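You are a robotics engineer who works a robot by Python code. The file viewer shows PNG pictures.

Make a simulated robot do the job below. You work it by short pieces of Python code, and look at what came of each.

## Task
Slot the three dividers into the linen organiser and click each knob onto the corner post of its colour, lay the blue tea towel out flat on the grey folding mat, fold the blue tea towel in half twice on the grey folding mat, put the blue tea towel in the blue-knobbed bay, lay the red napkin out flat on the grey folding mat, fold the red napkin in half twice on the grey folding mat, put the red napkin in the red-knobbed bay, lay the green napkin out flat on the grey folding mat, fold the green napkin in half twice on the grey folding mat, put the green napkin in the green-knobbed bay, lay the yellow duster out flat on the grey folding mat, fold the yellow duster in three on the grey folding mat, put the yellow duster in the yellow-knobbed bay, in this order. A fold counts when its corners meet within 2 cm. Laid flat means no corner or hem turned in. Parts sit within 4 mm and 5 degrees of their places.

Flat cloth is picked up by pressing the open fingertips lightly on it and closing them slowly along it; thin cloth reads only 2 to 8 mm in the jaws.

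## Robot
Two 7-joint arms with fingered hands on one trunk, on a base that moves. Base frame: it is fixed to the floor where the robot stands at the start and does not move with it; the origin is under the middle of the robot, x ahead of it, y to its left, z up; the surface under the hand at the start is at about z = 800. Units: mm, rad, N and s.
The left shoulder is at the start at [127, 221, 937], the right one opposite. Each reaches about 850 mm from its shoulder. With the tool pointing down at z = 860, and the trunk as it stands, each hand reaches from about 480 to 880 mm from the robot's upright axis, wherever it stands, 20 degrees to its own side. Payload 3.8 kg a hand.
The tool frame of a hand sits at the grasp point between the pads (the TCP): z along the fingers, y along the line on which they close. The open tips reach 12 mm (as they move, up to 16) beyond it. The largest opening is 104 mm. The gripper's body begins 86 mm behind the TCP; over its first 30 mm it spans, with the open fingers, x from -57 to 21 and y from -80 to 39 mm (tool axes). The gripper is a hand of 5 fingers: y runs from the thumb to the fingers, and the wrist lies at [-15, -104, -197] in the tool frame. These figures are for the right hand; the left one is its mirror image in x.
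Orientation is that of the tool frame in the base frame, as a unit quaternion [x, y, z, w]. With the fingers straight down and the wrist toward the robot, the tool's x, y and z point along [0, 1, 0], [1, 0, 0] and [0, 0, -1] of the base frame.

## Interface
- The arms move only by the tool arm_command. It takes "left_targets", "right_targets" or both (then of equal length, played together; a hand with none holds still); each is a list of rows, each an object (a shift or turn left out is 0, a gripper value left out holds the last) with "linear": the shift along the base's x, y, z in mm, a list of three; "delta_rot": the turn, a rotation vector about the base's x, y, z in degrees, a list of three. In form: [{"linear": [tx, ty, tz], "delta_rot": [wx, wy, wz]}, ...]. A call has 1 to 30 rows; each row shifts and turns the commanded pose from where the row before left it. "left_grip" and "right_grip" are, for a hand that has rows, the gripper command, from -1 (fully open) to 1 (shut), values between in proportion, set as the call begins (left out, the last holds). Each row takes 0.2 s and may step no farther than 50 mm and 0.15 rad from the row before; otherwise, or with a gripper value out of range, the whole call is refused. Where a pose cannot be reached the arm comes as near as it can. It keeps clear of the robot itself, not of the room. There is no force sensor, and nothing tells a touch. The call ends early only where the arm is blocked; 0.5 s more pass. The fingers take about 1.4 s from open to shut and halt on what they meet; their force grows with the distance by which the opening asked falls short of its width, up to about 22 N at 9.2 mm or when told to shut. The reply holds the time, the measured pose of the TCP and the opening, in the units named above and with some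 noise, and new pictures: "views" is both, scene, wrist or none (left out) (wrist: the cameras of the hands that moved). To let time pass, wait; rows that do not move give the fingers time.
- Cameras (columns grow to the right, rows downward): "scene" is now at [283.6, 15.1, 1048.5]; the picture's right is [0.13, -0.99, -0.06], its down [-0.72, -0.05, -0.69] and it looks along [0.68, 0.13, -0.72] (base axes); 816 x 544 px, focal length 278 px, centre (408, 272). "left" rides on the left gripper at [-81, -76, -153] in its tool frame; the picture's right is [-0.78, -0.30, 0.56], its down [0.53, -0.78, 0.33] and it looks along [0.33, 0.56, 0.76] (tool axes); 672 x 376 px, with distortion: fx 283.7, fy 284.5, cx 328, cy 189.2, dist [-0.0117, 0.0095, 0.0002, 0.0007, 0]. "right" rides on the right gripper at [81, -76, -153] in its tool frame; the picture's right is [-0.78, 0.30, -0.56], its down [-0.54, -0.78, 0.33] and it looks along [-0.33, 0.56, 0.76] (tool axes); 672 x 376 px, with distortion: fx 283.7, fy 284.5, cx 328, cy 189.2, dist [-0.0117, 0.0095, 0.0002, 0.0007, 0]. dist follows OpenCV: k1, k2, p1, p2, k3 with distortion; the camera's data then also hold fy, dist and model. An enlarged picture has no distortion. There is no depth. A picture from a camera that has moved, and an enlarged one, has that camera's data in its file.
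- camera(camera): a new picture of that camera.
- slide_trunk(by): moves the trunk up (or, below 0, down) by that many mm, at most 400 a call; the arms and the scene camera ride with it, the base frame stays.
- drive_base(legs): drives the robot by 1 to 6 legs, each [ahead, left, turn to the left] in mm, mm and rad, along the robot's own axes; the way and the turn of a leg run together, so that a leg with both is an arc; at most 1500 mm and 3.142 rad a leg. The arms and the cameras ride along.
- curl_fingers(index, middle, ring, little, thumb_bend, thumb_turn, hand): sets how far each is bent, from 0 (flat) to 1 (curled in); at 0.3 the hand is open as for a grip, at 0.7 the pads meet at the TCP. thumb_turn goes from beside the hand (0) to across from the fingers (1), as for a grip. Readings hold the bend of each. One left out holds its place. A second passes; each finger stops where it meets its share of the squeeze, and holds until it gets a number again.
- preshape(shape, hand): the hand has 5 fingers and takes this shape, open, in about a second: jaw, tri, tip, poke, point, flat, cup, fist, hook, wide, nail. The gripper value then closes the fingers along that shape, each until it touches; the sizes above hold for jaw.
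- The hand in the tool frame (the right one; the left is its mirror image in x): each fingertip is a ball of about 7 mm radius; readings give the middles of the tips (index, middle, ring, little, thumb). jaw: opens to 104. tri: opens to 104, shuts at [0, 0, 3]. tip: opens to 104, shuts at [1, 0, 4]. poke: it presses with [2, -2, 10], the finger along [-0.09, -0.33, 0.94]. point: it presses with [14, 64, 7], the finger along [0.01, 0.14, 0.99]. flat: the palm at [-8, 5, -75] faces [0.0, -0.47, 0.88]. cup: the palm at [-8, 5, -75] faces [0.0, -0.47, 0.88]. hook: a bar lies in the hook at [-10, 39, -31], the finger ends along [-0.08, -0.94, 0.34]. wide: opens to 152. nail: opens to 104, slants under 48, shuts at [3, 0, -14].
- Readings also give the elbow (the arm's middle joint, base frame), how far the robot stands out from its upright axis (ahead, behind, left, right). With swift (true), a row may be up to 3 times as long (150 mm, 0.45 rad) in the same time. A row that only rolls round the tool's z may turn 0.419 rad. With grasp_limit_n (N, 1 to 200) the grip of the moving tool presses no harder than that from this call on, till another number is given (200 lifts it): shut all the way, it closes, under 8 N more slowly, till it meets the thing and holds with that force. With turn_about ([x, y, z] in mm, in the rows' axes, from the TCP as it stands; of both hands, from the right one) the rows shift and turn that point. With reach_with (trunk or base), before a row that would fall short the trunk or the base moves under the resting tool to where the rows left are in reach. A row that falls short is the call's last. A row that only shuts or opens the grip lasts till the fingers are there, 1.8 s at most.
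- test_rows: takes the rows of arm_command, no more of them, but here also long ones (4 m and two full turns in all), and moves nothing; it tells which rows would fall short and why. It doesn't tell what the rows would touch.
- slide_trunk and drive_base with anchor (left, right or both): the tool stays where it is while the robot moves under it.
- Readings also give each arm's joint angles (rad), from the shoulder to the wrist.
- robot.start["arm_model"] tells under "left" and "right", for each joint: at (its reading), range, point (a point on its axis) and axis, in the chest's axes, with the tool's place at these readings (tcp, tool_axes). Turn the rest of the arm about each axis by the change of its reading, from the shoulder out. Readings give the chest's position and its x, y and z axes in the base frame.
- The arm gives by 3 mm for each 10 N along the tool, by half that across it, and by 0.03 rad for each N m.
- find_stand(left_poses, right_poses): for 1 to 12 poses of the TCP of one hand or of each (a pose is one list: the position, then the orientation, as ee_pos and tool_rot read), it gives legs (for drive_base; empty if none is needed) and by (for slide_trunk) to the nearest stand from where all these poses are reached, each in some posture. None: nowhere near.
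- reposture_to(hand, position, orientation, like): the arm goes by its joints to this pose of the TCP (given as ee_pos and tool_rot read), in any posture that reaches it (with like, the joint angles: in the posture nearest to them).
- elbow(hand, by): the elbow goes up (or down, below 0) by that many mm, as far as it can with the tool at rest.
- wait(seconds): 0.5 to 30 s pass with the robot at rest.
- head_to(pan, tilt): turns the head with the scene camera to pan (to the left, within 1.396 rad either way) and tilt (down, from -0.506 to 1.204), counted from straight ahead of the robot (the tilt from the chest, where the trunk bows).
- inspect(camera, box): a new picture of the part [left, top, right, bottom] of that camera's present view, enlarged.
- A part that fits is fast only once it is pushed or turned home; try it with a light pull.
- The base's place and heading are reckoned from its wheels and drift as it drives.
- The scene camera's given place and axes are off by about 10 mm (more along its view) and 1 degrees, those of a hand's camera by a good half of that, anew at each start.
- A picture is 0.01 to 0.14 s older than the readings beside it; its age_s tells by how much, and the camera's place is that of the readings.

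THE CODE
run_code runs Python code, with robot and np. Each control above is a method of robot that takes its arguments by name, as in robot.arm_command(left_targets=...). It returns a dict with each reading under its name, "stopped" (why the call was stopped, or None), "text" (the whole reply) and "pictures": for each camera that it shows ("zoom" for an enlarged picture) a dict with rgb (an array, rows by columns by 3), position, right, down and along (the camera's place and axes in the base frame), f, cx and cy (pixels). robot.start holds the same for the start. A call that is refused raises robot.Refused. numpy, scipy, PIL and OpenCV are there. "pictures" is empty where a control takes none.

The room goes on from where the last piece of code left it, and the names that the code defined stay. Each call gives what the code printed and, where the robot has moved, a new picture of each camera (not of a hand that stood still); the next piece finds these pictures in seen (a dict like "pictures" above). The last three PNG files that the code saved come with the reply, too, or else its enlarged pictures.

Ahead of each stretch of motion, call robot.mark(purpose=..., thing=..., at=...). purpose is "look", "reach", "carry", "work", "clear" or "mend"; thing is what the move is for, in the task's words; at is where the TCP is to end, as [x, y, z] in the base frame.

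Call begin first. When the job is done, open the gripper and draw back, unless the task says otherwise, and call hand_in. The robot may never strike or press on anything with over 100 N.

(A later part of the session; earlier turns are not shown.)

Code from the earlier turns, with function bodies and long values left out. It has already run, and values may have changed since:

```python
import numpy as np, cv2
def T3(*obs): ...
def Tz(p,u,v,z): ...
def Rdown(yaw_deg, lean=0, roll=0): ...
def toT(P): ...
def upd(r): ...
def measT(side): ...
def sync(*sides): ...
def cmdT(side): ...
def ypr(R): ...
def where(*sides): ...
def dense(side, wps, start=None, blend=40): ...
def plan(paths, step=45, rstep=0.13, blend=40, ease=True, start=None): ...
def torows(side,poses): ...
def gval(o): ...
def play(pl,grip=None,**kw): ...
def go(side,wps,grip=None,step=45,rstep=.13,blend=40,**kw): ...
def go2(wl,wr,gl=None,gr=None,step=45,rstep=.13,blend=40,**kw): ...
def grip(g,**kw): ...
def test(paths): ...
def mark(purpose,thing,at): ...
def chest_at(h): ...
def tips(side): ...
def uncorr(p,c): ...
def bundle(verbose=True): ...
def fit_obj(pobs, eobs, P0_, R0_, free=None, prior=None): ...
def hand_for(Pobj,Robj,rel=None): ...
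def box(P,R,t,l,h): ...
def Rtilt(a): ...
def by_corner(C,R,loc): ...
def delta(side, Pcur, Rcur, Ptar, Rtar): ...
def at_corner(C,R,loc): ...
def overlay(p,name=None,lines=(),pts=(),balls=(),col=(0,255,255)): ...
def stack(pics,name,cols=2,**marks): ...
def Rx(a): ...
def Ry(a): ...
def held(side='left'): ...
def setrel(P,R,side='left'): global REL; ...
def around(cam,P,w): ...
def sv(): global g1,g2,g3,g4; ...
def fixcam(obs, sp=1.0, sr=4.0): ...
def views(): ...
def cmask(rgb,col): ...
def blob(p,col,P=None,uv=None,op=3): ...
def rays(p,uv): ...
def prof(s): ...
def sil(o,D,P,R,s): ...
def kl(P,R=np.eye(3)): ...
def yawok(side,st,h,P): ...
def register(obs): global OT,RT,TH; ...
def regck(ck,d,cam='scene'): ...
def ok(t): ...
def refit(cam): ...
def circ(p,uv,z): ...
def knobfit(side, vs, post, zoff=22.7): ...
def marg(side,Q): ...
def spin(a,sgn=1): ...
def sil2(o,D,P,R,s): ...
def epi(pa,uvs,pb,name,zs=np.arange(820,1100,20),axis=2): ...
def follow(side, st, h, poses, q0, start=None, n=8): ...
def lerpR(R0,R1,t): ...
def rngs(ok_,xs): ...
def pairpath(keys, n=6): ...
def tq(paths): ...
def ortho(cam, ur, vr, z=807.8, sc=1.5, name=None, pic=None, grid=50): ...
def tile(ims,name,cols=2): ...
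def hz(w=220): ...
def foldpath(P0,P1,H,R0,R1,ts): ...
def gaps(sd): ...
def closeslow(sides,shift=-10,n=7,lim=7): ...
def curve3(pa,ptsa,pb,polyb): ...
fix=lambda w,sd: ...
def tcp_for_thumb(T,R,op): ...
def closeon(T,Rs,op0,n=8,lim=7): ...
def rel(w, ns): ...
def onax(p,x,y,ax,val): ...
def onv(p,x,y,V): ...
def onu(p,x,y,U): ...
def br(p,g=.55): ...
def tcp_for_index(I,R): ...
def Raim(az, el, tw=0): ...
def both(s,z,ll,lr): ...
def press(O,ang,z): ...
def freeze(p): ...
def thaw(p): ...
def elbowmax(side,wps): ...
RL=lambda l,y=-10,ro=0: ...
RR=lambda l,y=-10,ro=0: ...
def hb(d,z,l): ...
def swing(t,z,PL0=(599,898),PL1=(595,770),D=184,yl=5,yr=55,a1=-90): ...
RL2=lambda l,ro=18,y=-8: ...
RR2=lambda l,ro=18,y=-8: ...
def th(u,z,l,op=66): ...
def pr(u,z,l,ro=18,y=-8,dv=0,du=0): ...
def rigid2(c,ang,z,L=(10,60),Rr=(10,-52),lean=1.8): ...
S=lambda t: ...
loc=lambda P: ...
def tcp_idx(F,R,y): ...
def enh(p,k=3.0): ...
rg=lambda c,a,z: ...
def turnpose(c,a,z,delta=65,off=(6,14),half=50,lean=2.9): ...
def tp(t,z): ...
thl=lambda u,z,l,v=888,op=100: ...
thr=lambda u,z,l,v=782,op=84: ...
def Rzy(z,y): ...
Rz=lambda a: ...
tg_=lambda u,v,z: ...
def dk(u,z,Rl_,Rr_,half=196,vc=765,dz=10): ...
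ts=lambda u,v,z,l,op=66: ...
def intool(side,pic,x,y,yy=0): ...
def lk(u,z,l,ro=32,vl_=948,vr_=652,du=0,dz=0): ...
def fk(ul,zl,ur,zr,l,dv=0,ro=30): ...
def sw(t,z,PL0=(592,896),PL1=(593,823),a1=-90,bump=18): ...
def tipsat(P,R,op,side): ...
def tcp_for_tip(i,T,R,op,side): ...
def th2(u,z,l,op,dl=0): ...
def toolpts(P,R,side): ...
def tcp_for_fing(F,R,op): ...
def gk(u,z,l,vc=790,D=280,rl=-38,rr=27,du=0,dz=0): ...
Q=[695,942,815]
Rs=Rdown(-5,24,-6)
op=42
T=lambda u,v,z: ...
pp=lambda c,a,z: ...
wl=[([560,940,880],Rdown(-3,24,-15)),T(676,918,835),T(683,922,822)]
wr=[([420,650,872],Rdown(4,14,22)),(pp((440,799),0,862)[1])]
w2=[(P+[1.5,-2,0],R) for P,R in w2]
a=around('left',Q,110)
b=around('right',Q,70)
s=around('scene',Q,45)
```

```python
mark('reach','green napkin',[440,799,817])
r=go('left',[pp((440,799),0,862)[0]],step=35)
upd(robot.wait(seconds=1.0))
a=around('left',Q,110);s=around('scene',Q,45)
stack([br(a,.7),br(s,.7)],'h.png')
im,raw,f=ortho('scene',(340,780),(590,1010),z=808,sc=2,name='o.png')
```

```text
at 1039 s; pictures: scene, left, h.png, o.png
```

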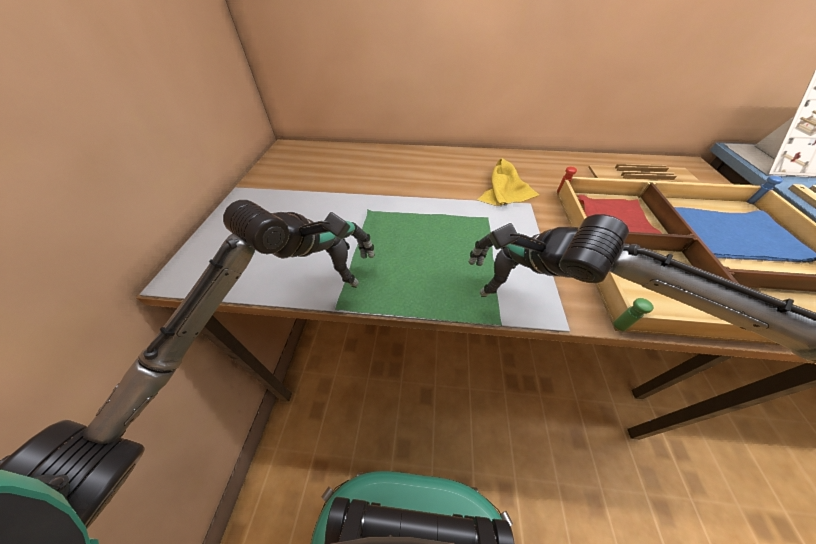

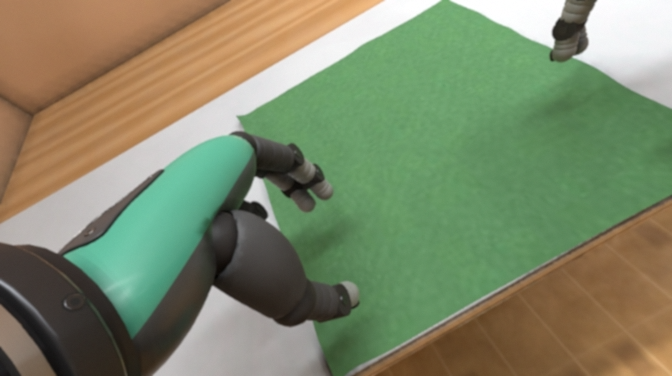

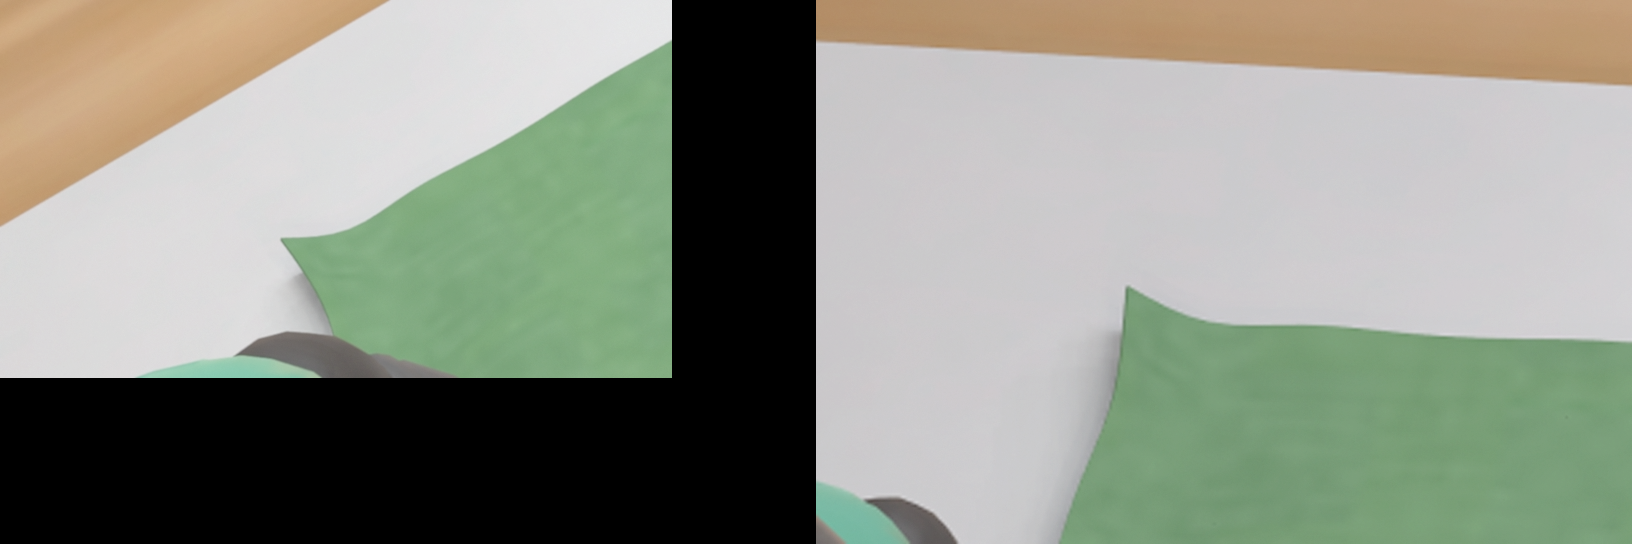

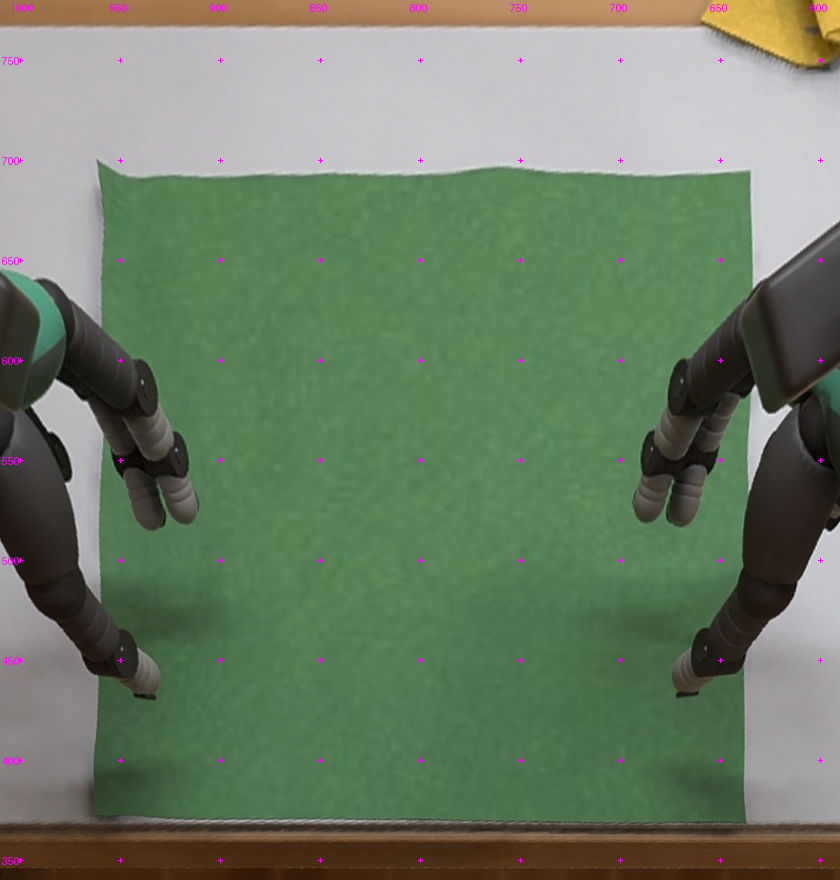

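```python
mark('work','green napkin',[417,799,817])
zz=816.6;c0=np.array([440,799.]);c1=np.array([416.5,799.])
K=[pp(c0,0,z) for z in (848,835,825,820,zz,zz)]+[pp(c0+(c1-c0)*S((i+1)/5),.5*S((i+1)/5),zz) for i in range(5)]+[pp(c1,.5,zz)]+[pp(c1,.5,z) for z in (819,824,832)]
print(tq({'left':[k[0] for k in K],'right':[k[1] for k in K]}))
r=play({'left':[k[0] for k in K],'right':[k[1] for k in K]})
vl,vr=939,659
mark('reach','green napkin',[343,799,811])
K=[th(368,840,5,60),th(334,834,16,60),th(314,808,32,60),th(316,778,43,60)]
print(tq({'left':[k[0] for k in K],'right':[k[1] for k in K]}))
r=go2([k[0] for k in K],[k[1] for k in K],step=22,blend=15)
stack(hz(260),'h.png',cols=2)
im,raw,f=ortho('scene',(320,720),(590,1010),z=808,sc=2,name='o.png')
```

```text
every row is in reach
every row is in reach
at 1045 s; pictures: scene, right, left, h.png, o.png
```

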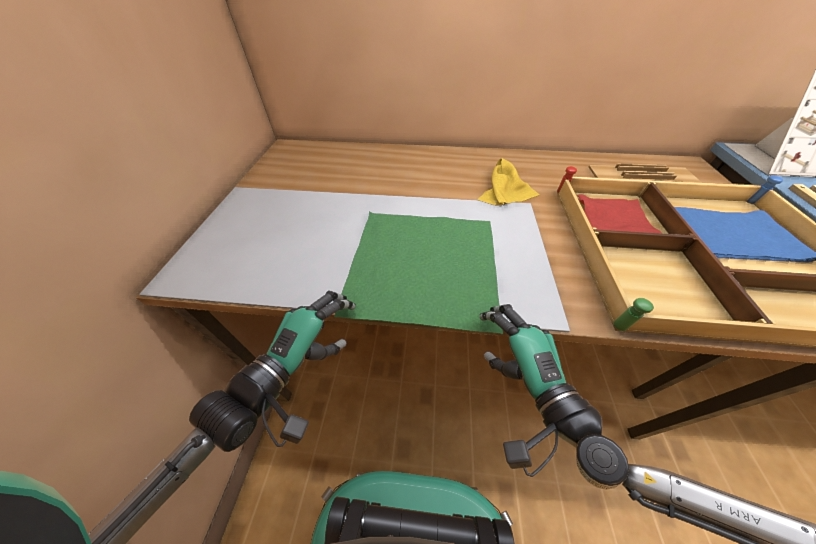

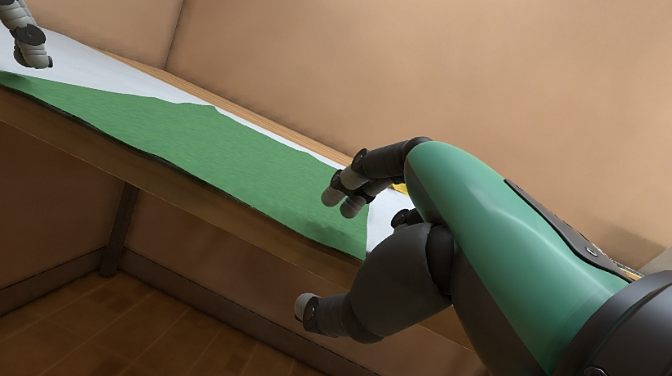

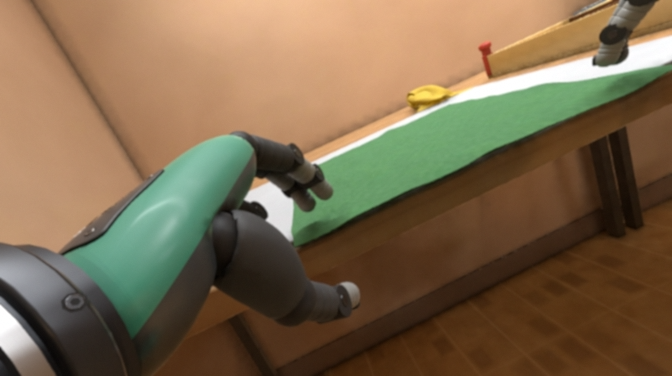

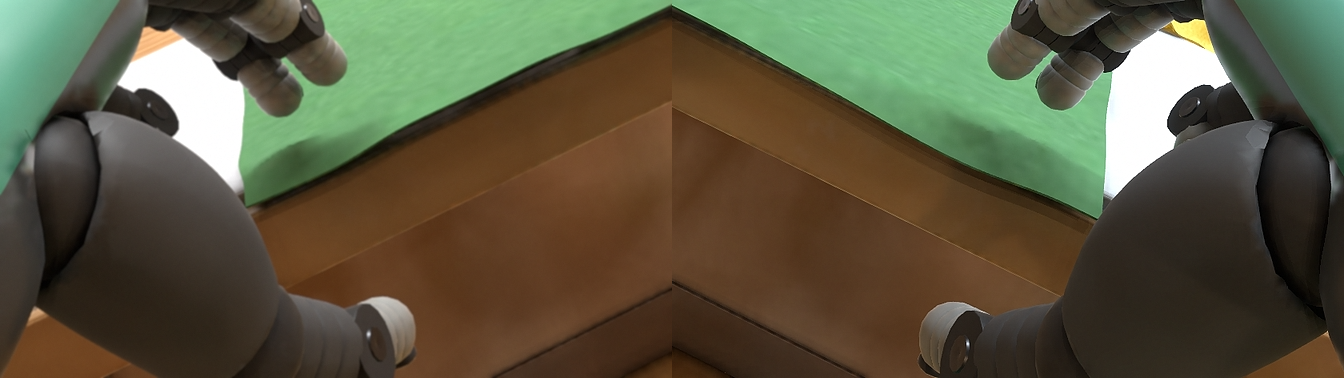

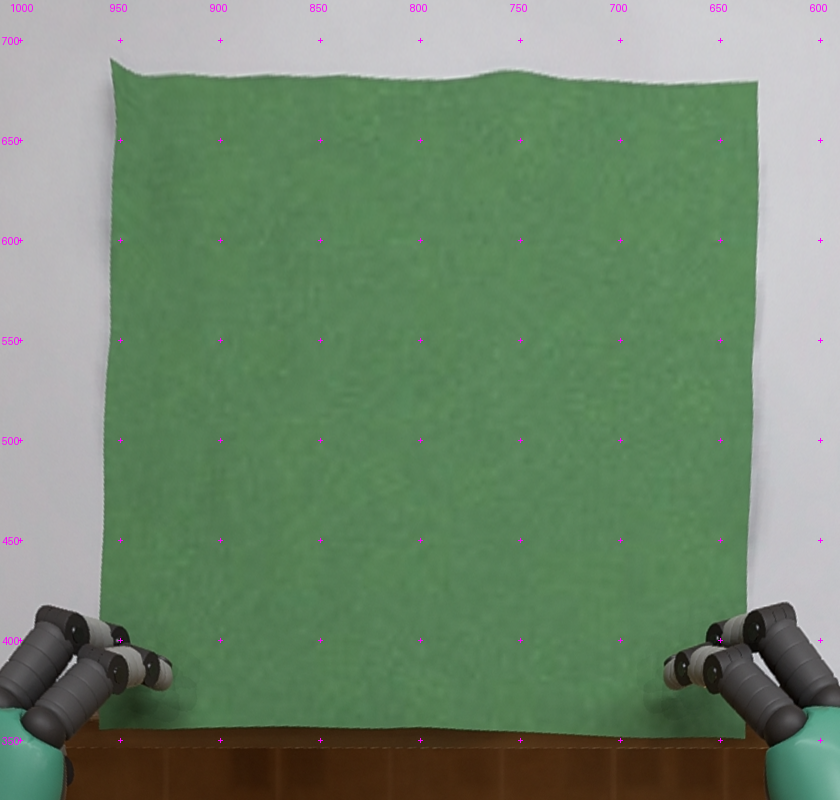

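```python
op=60
def fp(u,z,l,dl=0,dr=0):
    return (tcp_for_tip(1,[u+dl,vl+1,z-1],RL2(l),op,'left'),RL2(l)),(tcp_for_tip(1,[u+dr,vr-1,z],RR2(l),op,'right'),RR2(l))
K=[fp(386,828,43),fp(393,822,43),fp(394,815,43),fp(394,810,43),fp(394,810,43),fp(391,810,43,-.5),fp(387,810,43,-1.5),fp(384,810,43,-3),fp(384,810,43,-3),fp(384,810,43,-3),fp(384,815,43,-3),fp(384,824,43,-3)]
print(tipsat(*K[3][0],op,'left'),np.round(toT(tips('left')),1)[[0,1,4]],toolpts(*K[3][0],'left'))
print(tq({'left':[k[0] for k in K],'right':[k[1] for k in K]}))
mark('work','green napkin',[355,799,790])
r=play({'left':[k[0] for k in K],'right':[k[1] for k in K]})
stack(hz(260),'h.png',cols=2)
im,raw,f=ortho('scene',(320,720),(590,1010),z=808,sc=2,name='o.png')
```

```text
[[387.6 924.9 813.5]
 [394.  940.  809. ]
 [335.6 938.  761.5]] [[366.4 924.2 831.2]
 [371.9 938.6 826. ]
 [314.7 938.1 778.1]] {'cam': array([187., 930., 862.]), 'wrist': array([ 173., 1038.,  852.]), 'ring': array([357., 993., 817.]), 'thenar': array([277., 967., 792.])}
every row is in reach
at 1048 s; pictures: scene, right, left, h.png, o.png
```

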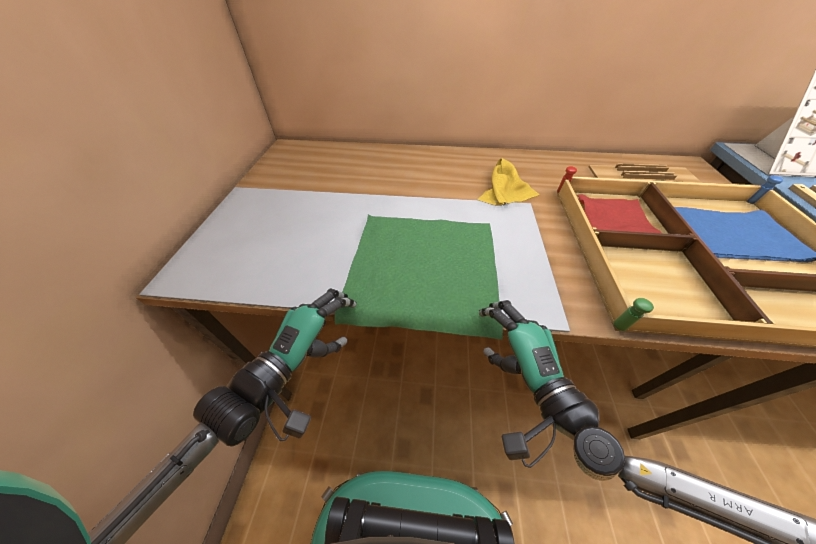

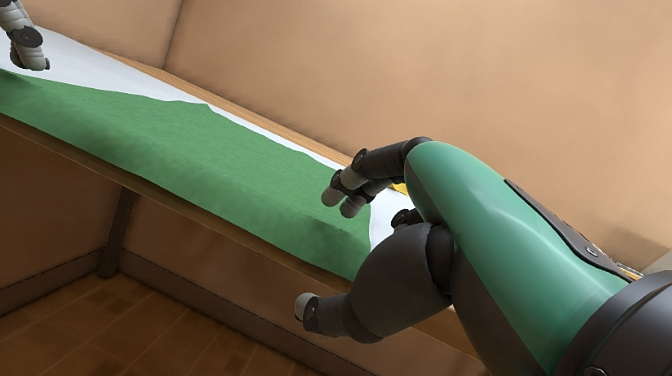

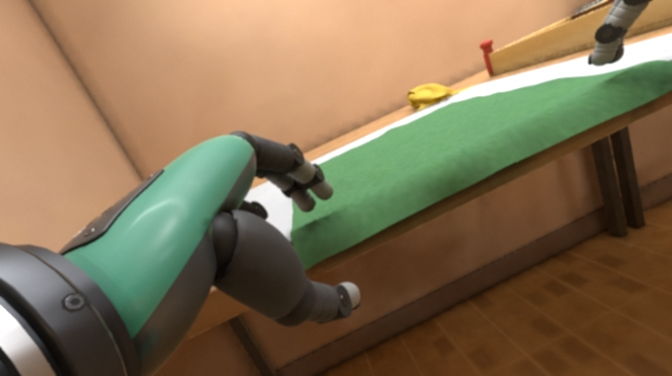

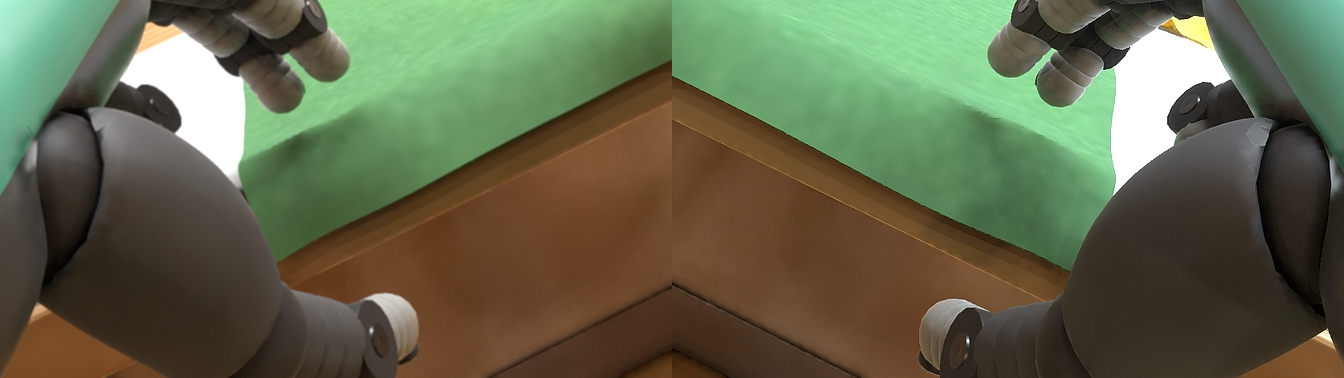

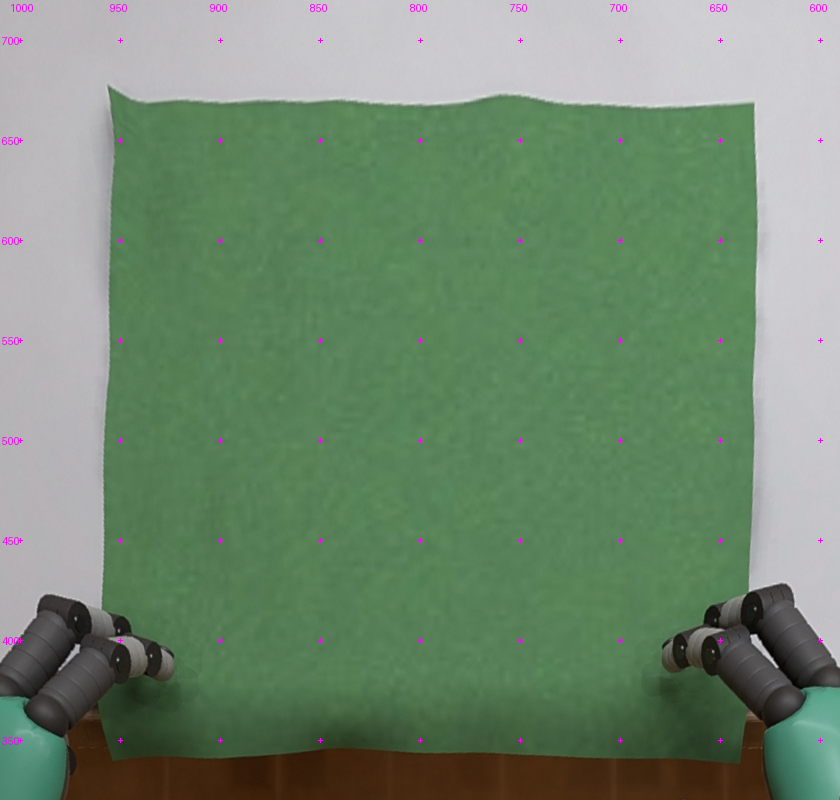

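```python
hl,hr=hz(260)
sl=around('scene',[350,925,795],70);sr=around('scene',[350,672,795],70)
stack([br(sl,.7),br(sr,.7),br(hl,.7),br(hr,.7)],'h.png')
```

```text
at 1048 s; pictures: h.png
```

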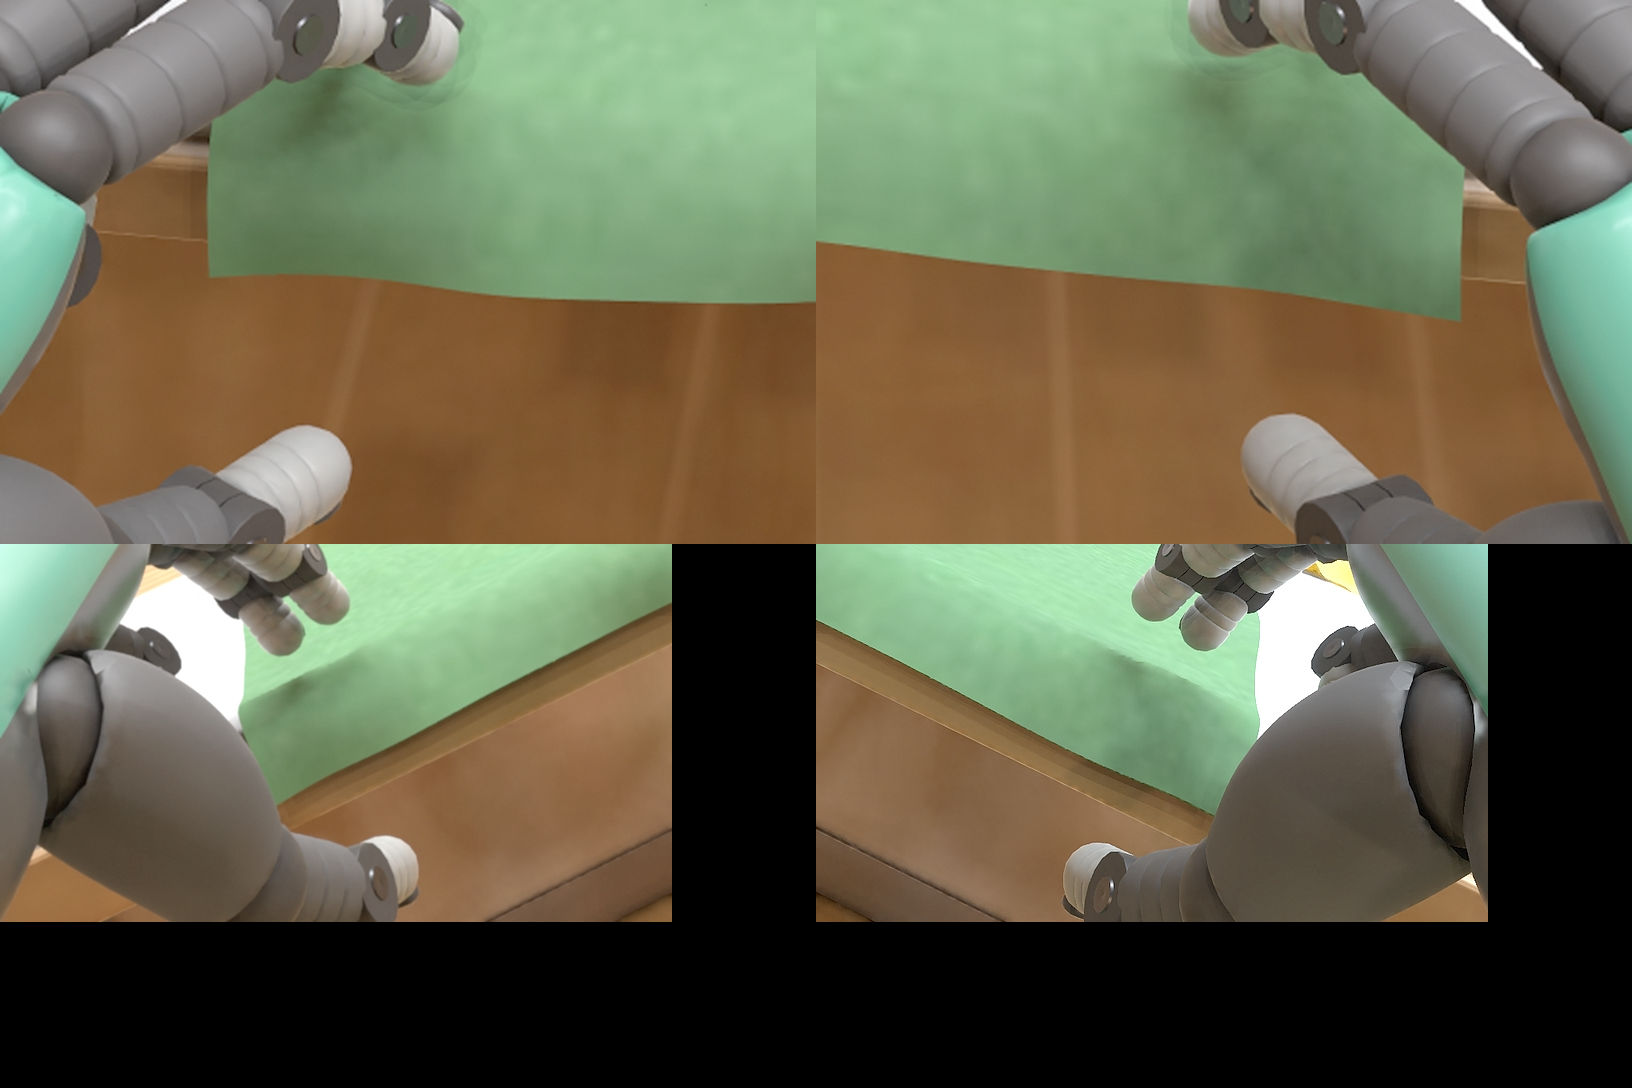

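```python
_=curve3(hl,[(285,257),(330,231),(400,197),(480,157)],sl,[(209,277),(300,274),(380,280),(480,294),(600,301),(720,303),(815,301)])
_=curve3(hr,[(395,266),(340,240),(260,203),(180,164)],sr,[(645,321),(560,305),(450,291),(330,279),(200,265),(2,241)])
print(Tz(sl,209,277,790),Tz(sr,645,321,790))
```

```text
(285, 257) [  0. 232. 276.] [349.2 956.  791.7]
(330, 231) [  0. 313. 275.] [350.5 942.2 792.1]
(400, 197) [  0. 434. 288.] [350.  921.1 792.5]
(480, 157) [  0. 575. 300.] [349.7 896.8 793. ]
(395, 266) [  0. 606. 314.] [346.8 641.9 793.9]
(340, 240) [  0. 510. 299.] [348.6 656.9 792.8]
(260, 203) [  0. 370. 283.] [349.8 679.3 791.8]
(180, 164) [  0. 227. 268.] [350.5 702.5 791.4]
[349.58 960.36 790.  ] [348.19 634.62 790.  ]
at 1048 s; pictures: none, as the robot has not moved
```

```python
vl,vr=940,656
mark('reach','green napkin',[372,799,827])
K=[th2(338,773,44,60,1),th2(352,774,44,60,1.3),th2(352.5,790,42,60,1.5),th2(352.7,803,38,60,1.7),th2(354,812,33,60,2),th2(360,820,28,60,3)]
print(tq({'left':[k[0] for k in K],'right':[k[1] for k in K]}))
r=go2([k[0] for k in K],[k[1] for k in K],step=10,blend=5)
print(np.round(toT(tips('left')),1)[[0,1,4]],np.round(toT(tips('right')),1)[[0,1,4]])
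a=around('right',[358,940,828],80);b=around('left',[360,656,828],80)
stack([a,b]+hz(200),'h.png',cols=2)
```

```text
every row is in reach
[[425.1 924.1 859.2]
 [430.  939.6 853.6]
 [361.7 939.6 821.5]] [[420.6 673.1 857.8]
 [425.7 656.4 853.2]
 [357.3 655.4 820.4]]
at 1050 s; pictures: scene, right, left, h.png
```

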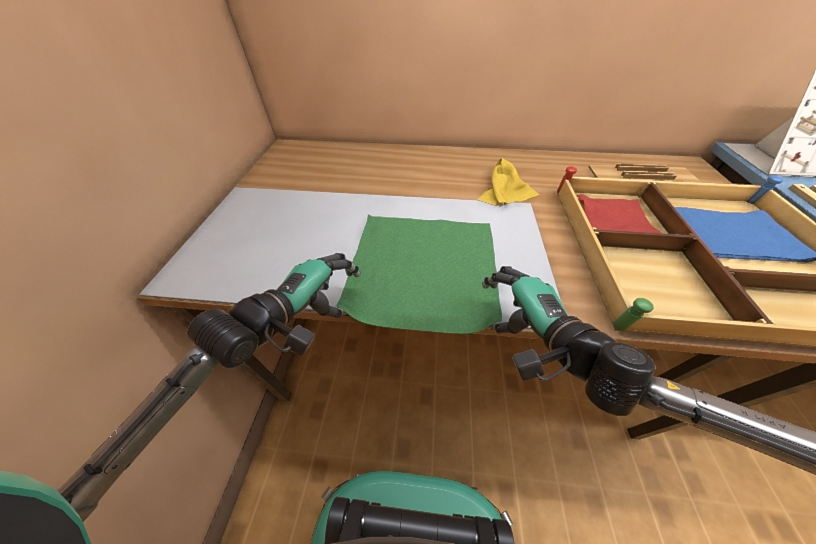

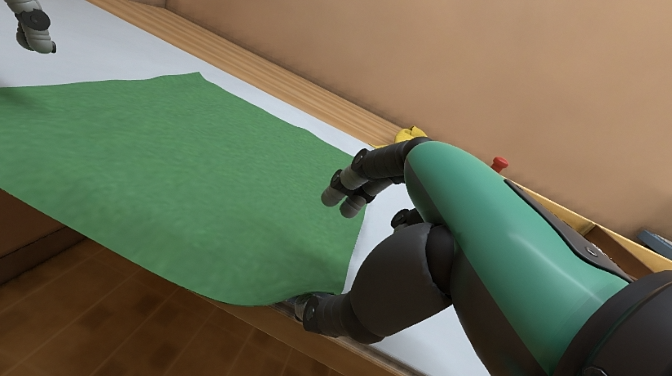

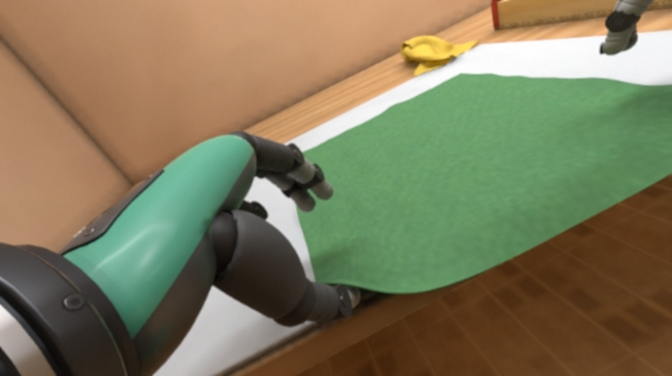

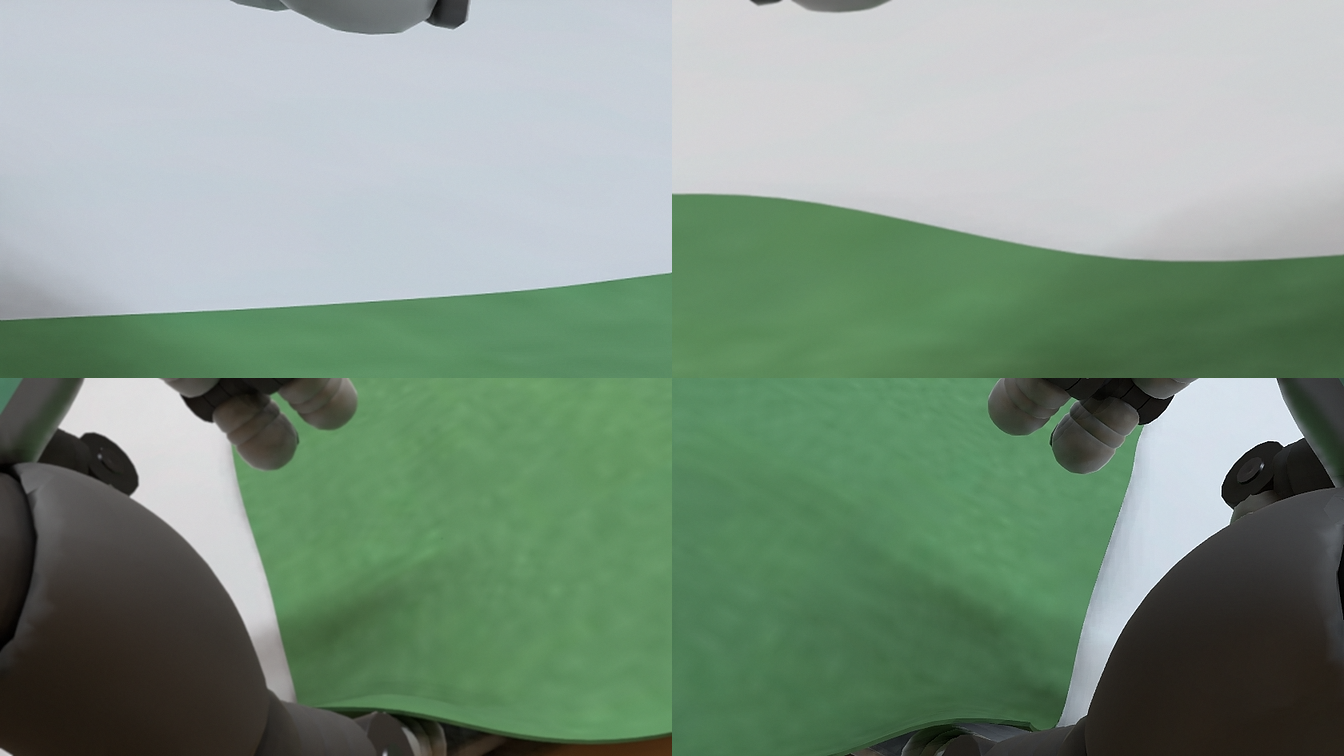

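```python
stack([br(around('left',[356,940,826],110),.7),br(around('right',[356,656,826],110),.7),br(around('scene',[356,940,826],60),.7),br(around('scene',[356,656,826],60),.7)],'h.png',cols=2)
```

```text
at 1050 s; pictures: h.png
```

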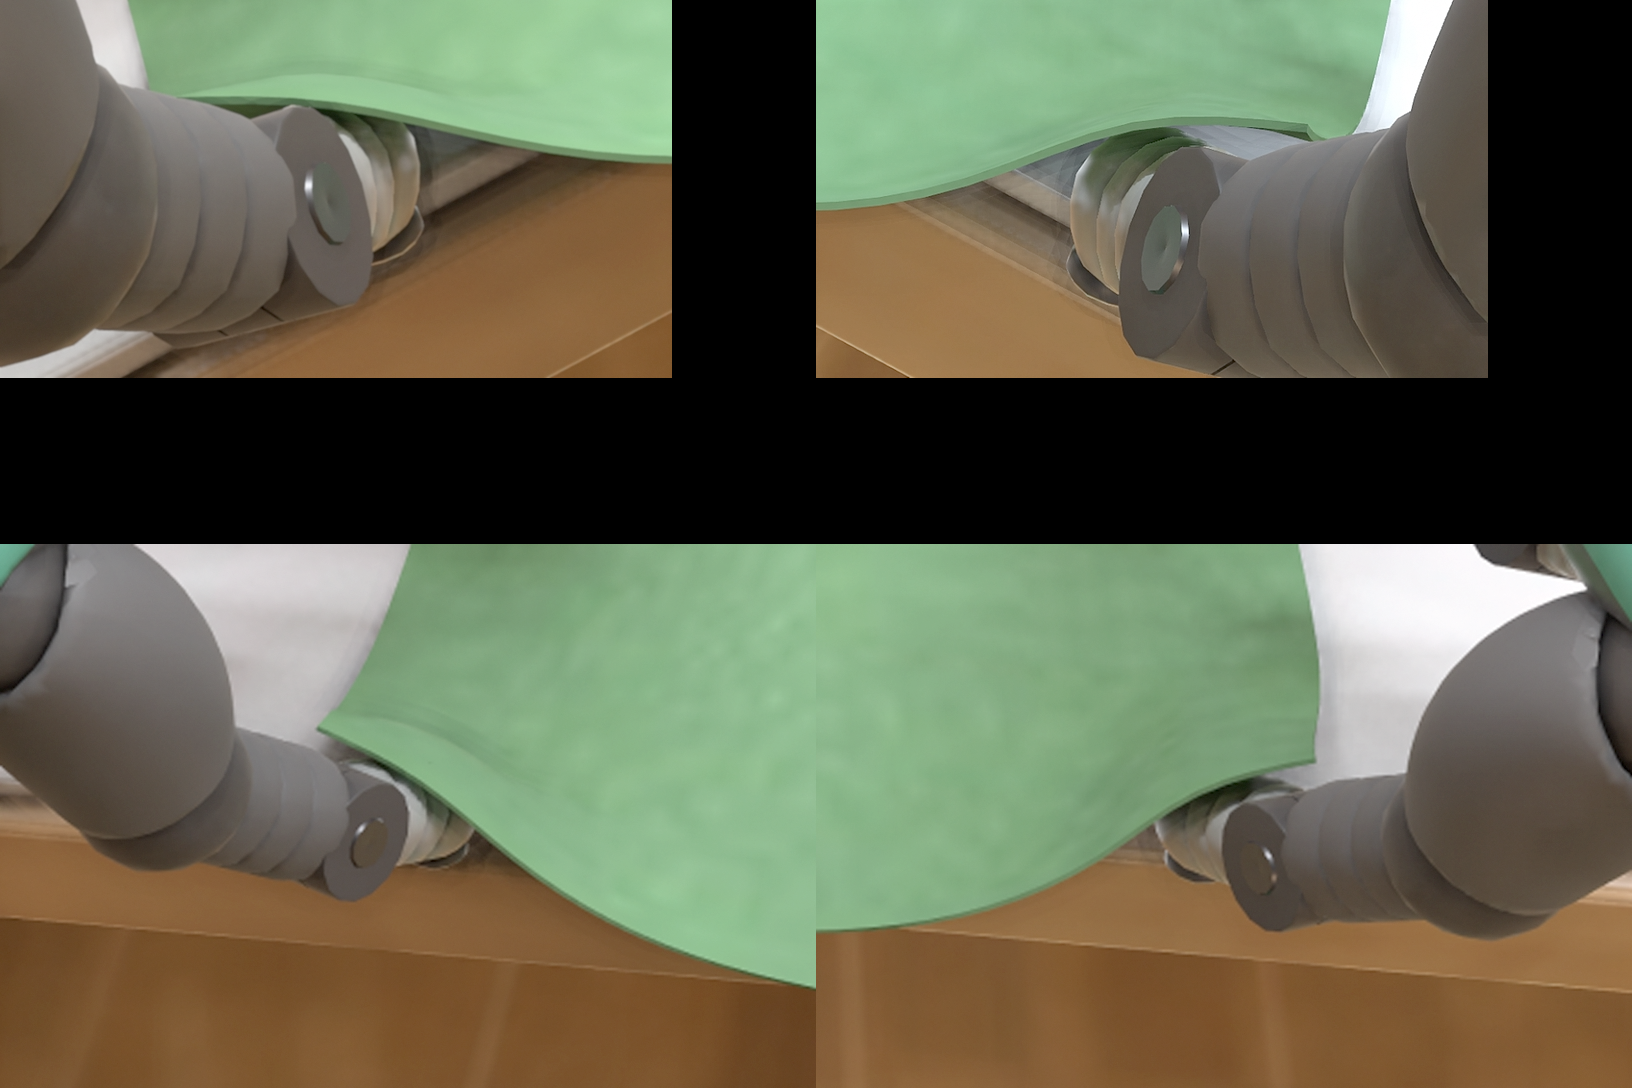

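```python
r=closeon({'left':[368,vl,822],'right':[369,vr,822]},{'left':RL2(27),'right':RR2(27)},60,n=7,lim=12)
r=play({sd:[cmdT(sd)]*3 for sd in ('left','right')},{'left':0,'right':0},grasp_limit_n=12)
print(gaps('left'),gaps('right'),measT('left')[0],measT('right')[0])
stack([br(around('left',[370,940,828],110),.7),br(around('right',[370,656,828],110),.7),br(around('scene',[370,940,828],60),.7),br(around('scene',[370,656,828],60),.7)],'h.png',cols=2)
im,raw,f=ortho('scene',(320,720),(590,1010),z=808,sc=2,name='o.png')
```

```text
[12.  11.8] [14.7 12.9] [373.22 939.49 829.7 ] [373.12 655.85 829.7 ]
at 1054 s; pictures: scene, right, left, h.png, o.png
```

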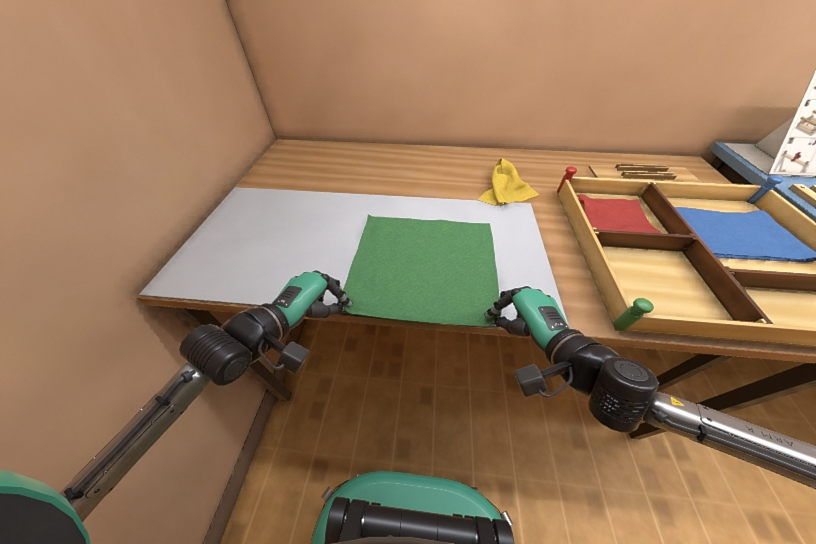

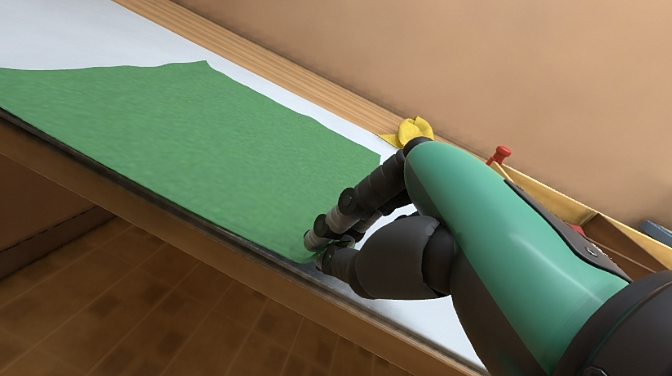

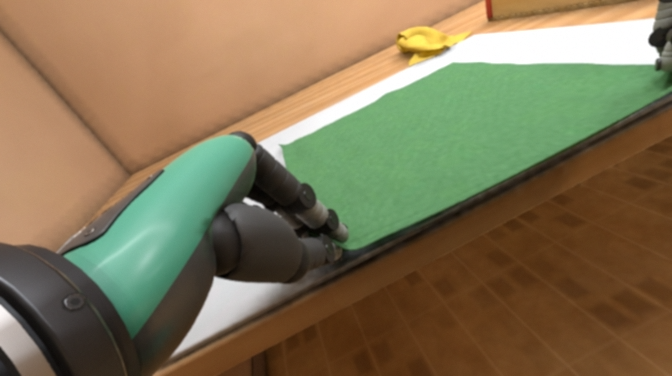

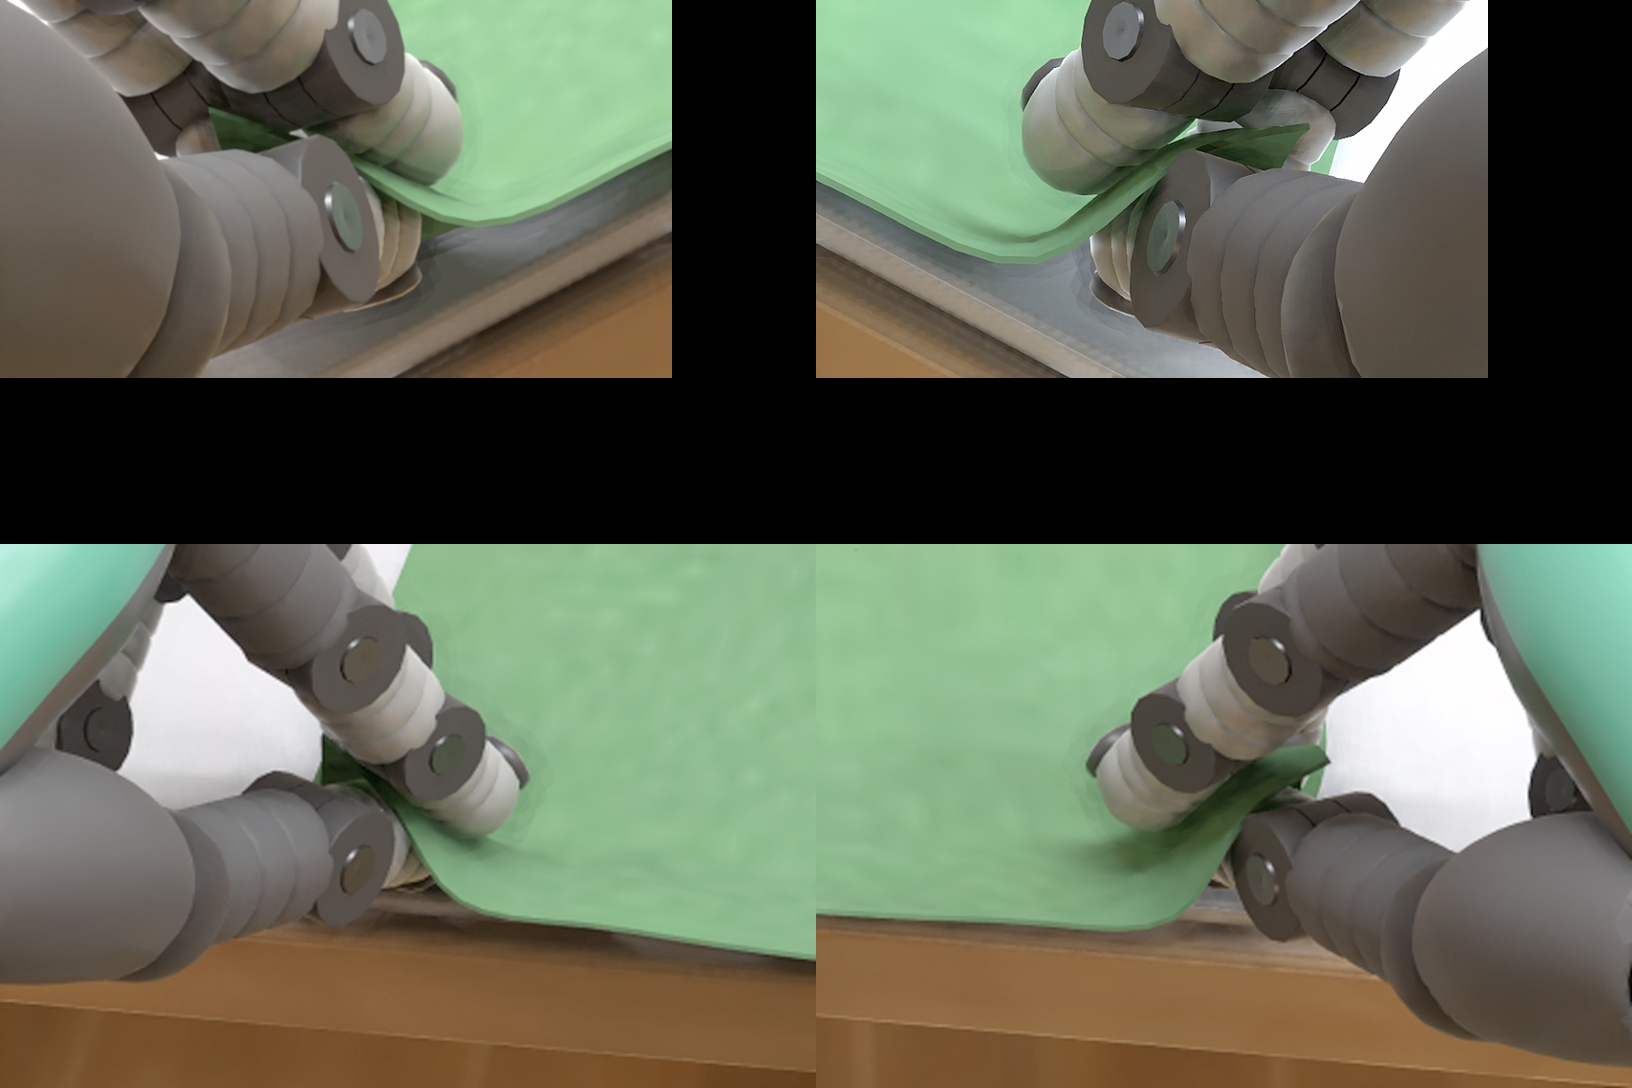

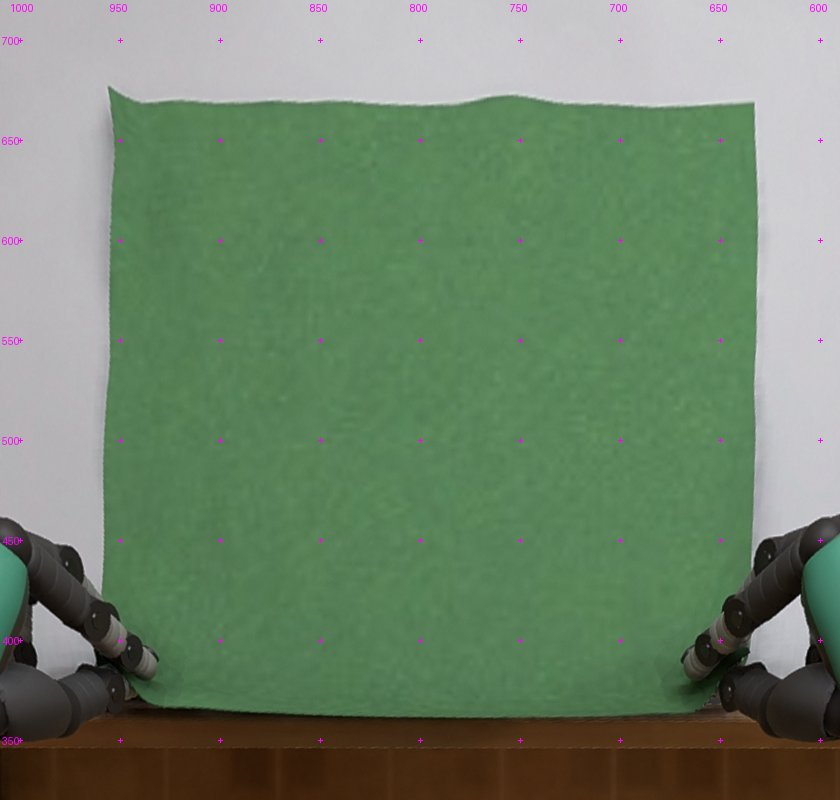

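```python
vl,vr=cmdT('left')[0][1],cmdT('right')[0][1];print(vl,vr)
mark('work','green napkin',[642,795,828])
K=[pr(398,858,25),pr(452,910,18,dv=-1),pr(510,948,8,dv=-2),pr(548,938,2,dv=-3),pr(580,918,-1,dv=-3),pr(608,884,-3,dv=-3)]
print(tq({'left':[k[0] for k in K],'right':[k[1] for k in K]}))
r=go2([k[0] for k in K],[k[1] for k in K],step=22,blend=25)
print(gaps('left'),gaps('right'),measT('left')[0],measT('right')[0])
Pl,Pr=measT('left')[0],measT('right')[0]
hl=around('left',Pl,220);hr=around('right',Pr,220);sl=around('scene',Pl+[10,5,-10],60);sr=around('scene',Pr+[10,-5,-10],60)
stack([br(hl,.7),br(hr,.7),br(sl,.7),br(sr,.7)],'h.png',cols=2)
im,raw,f=ortho('scene',(440,760),(590,1010),z=808,sc=2,name='o.png')
```

```text
940.0584403435238 655.941559656477
every row is in reach
[11.2  9.7] [12.4 13. ] [606.84 938.28 885.2 ] [607.33 653.76 885.6 ]
at 1057 s; pictures: scene, right, left, h.png, o.png
```

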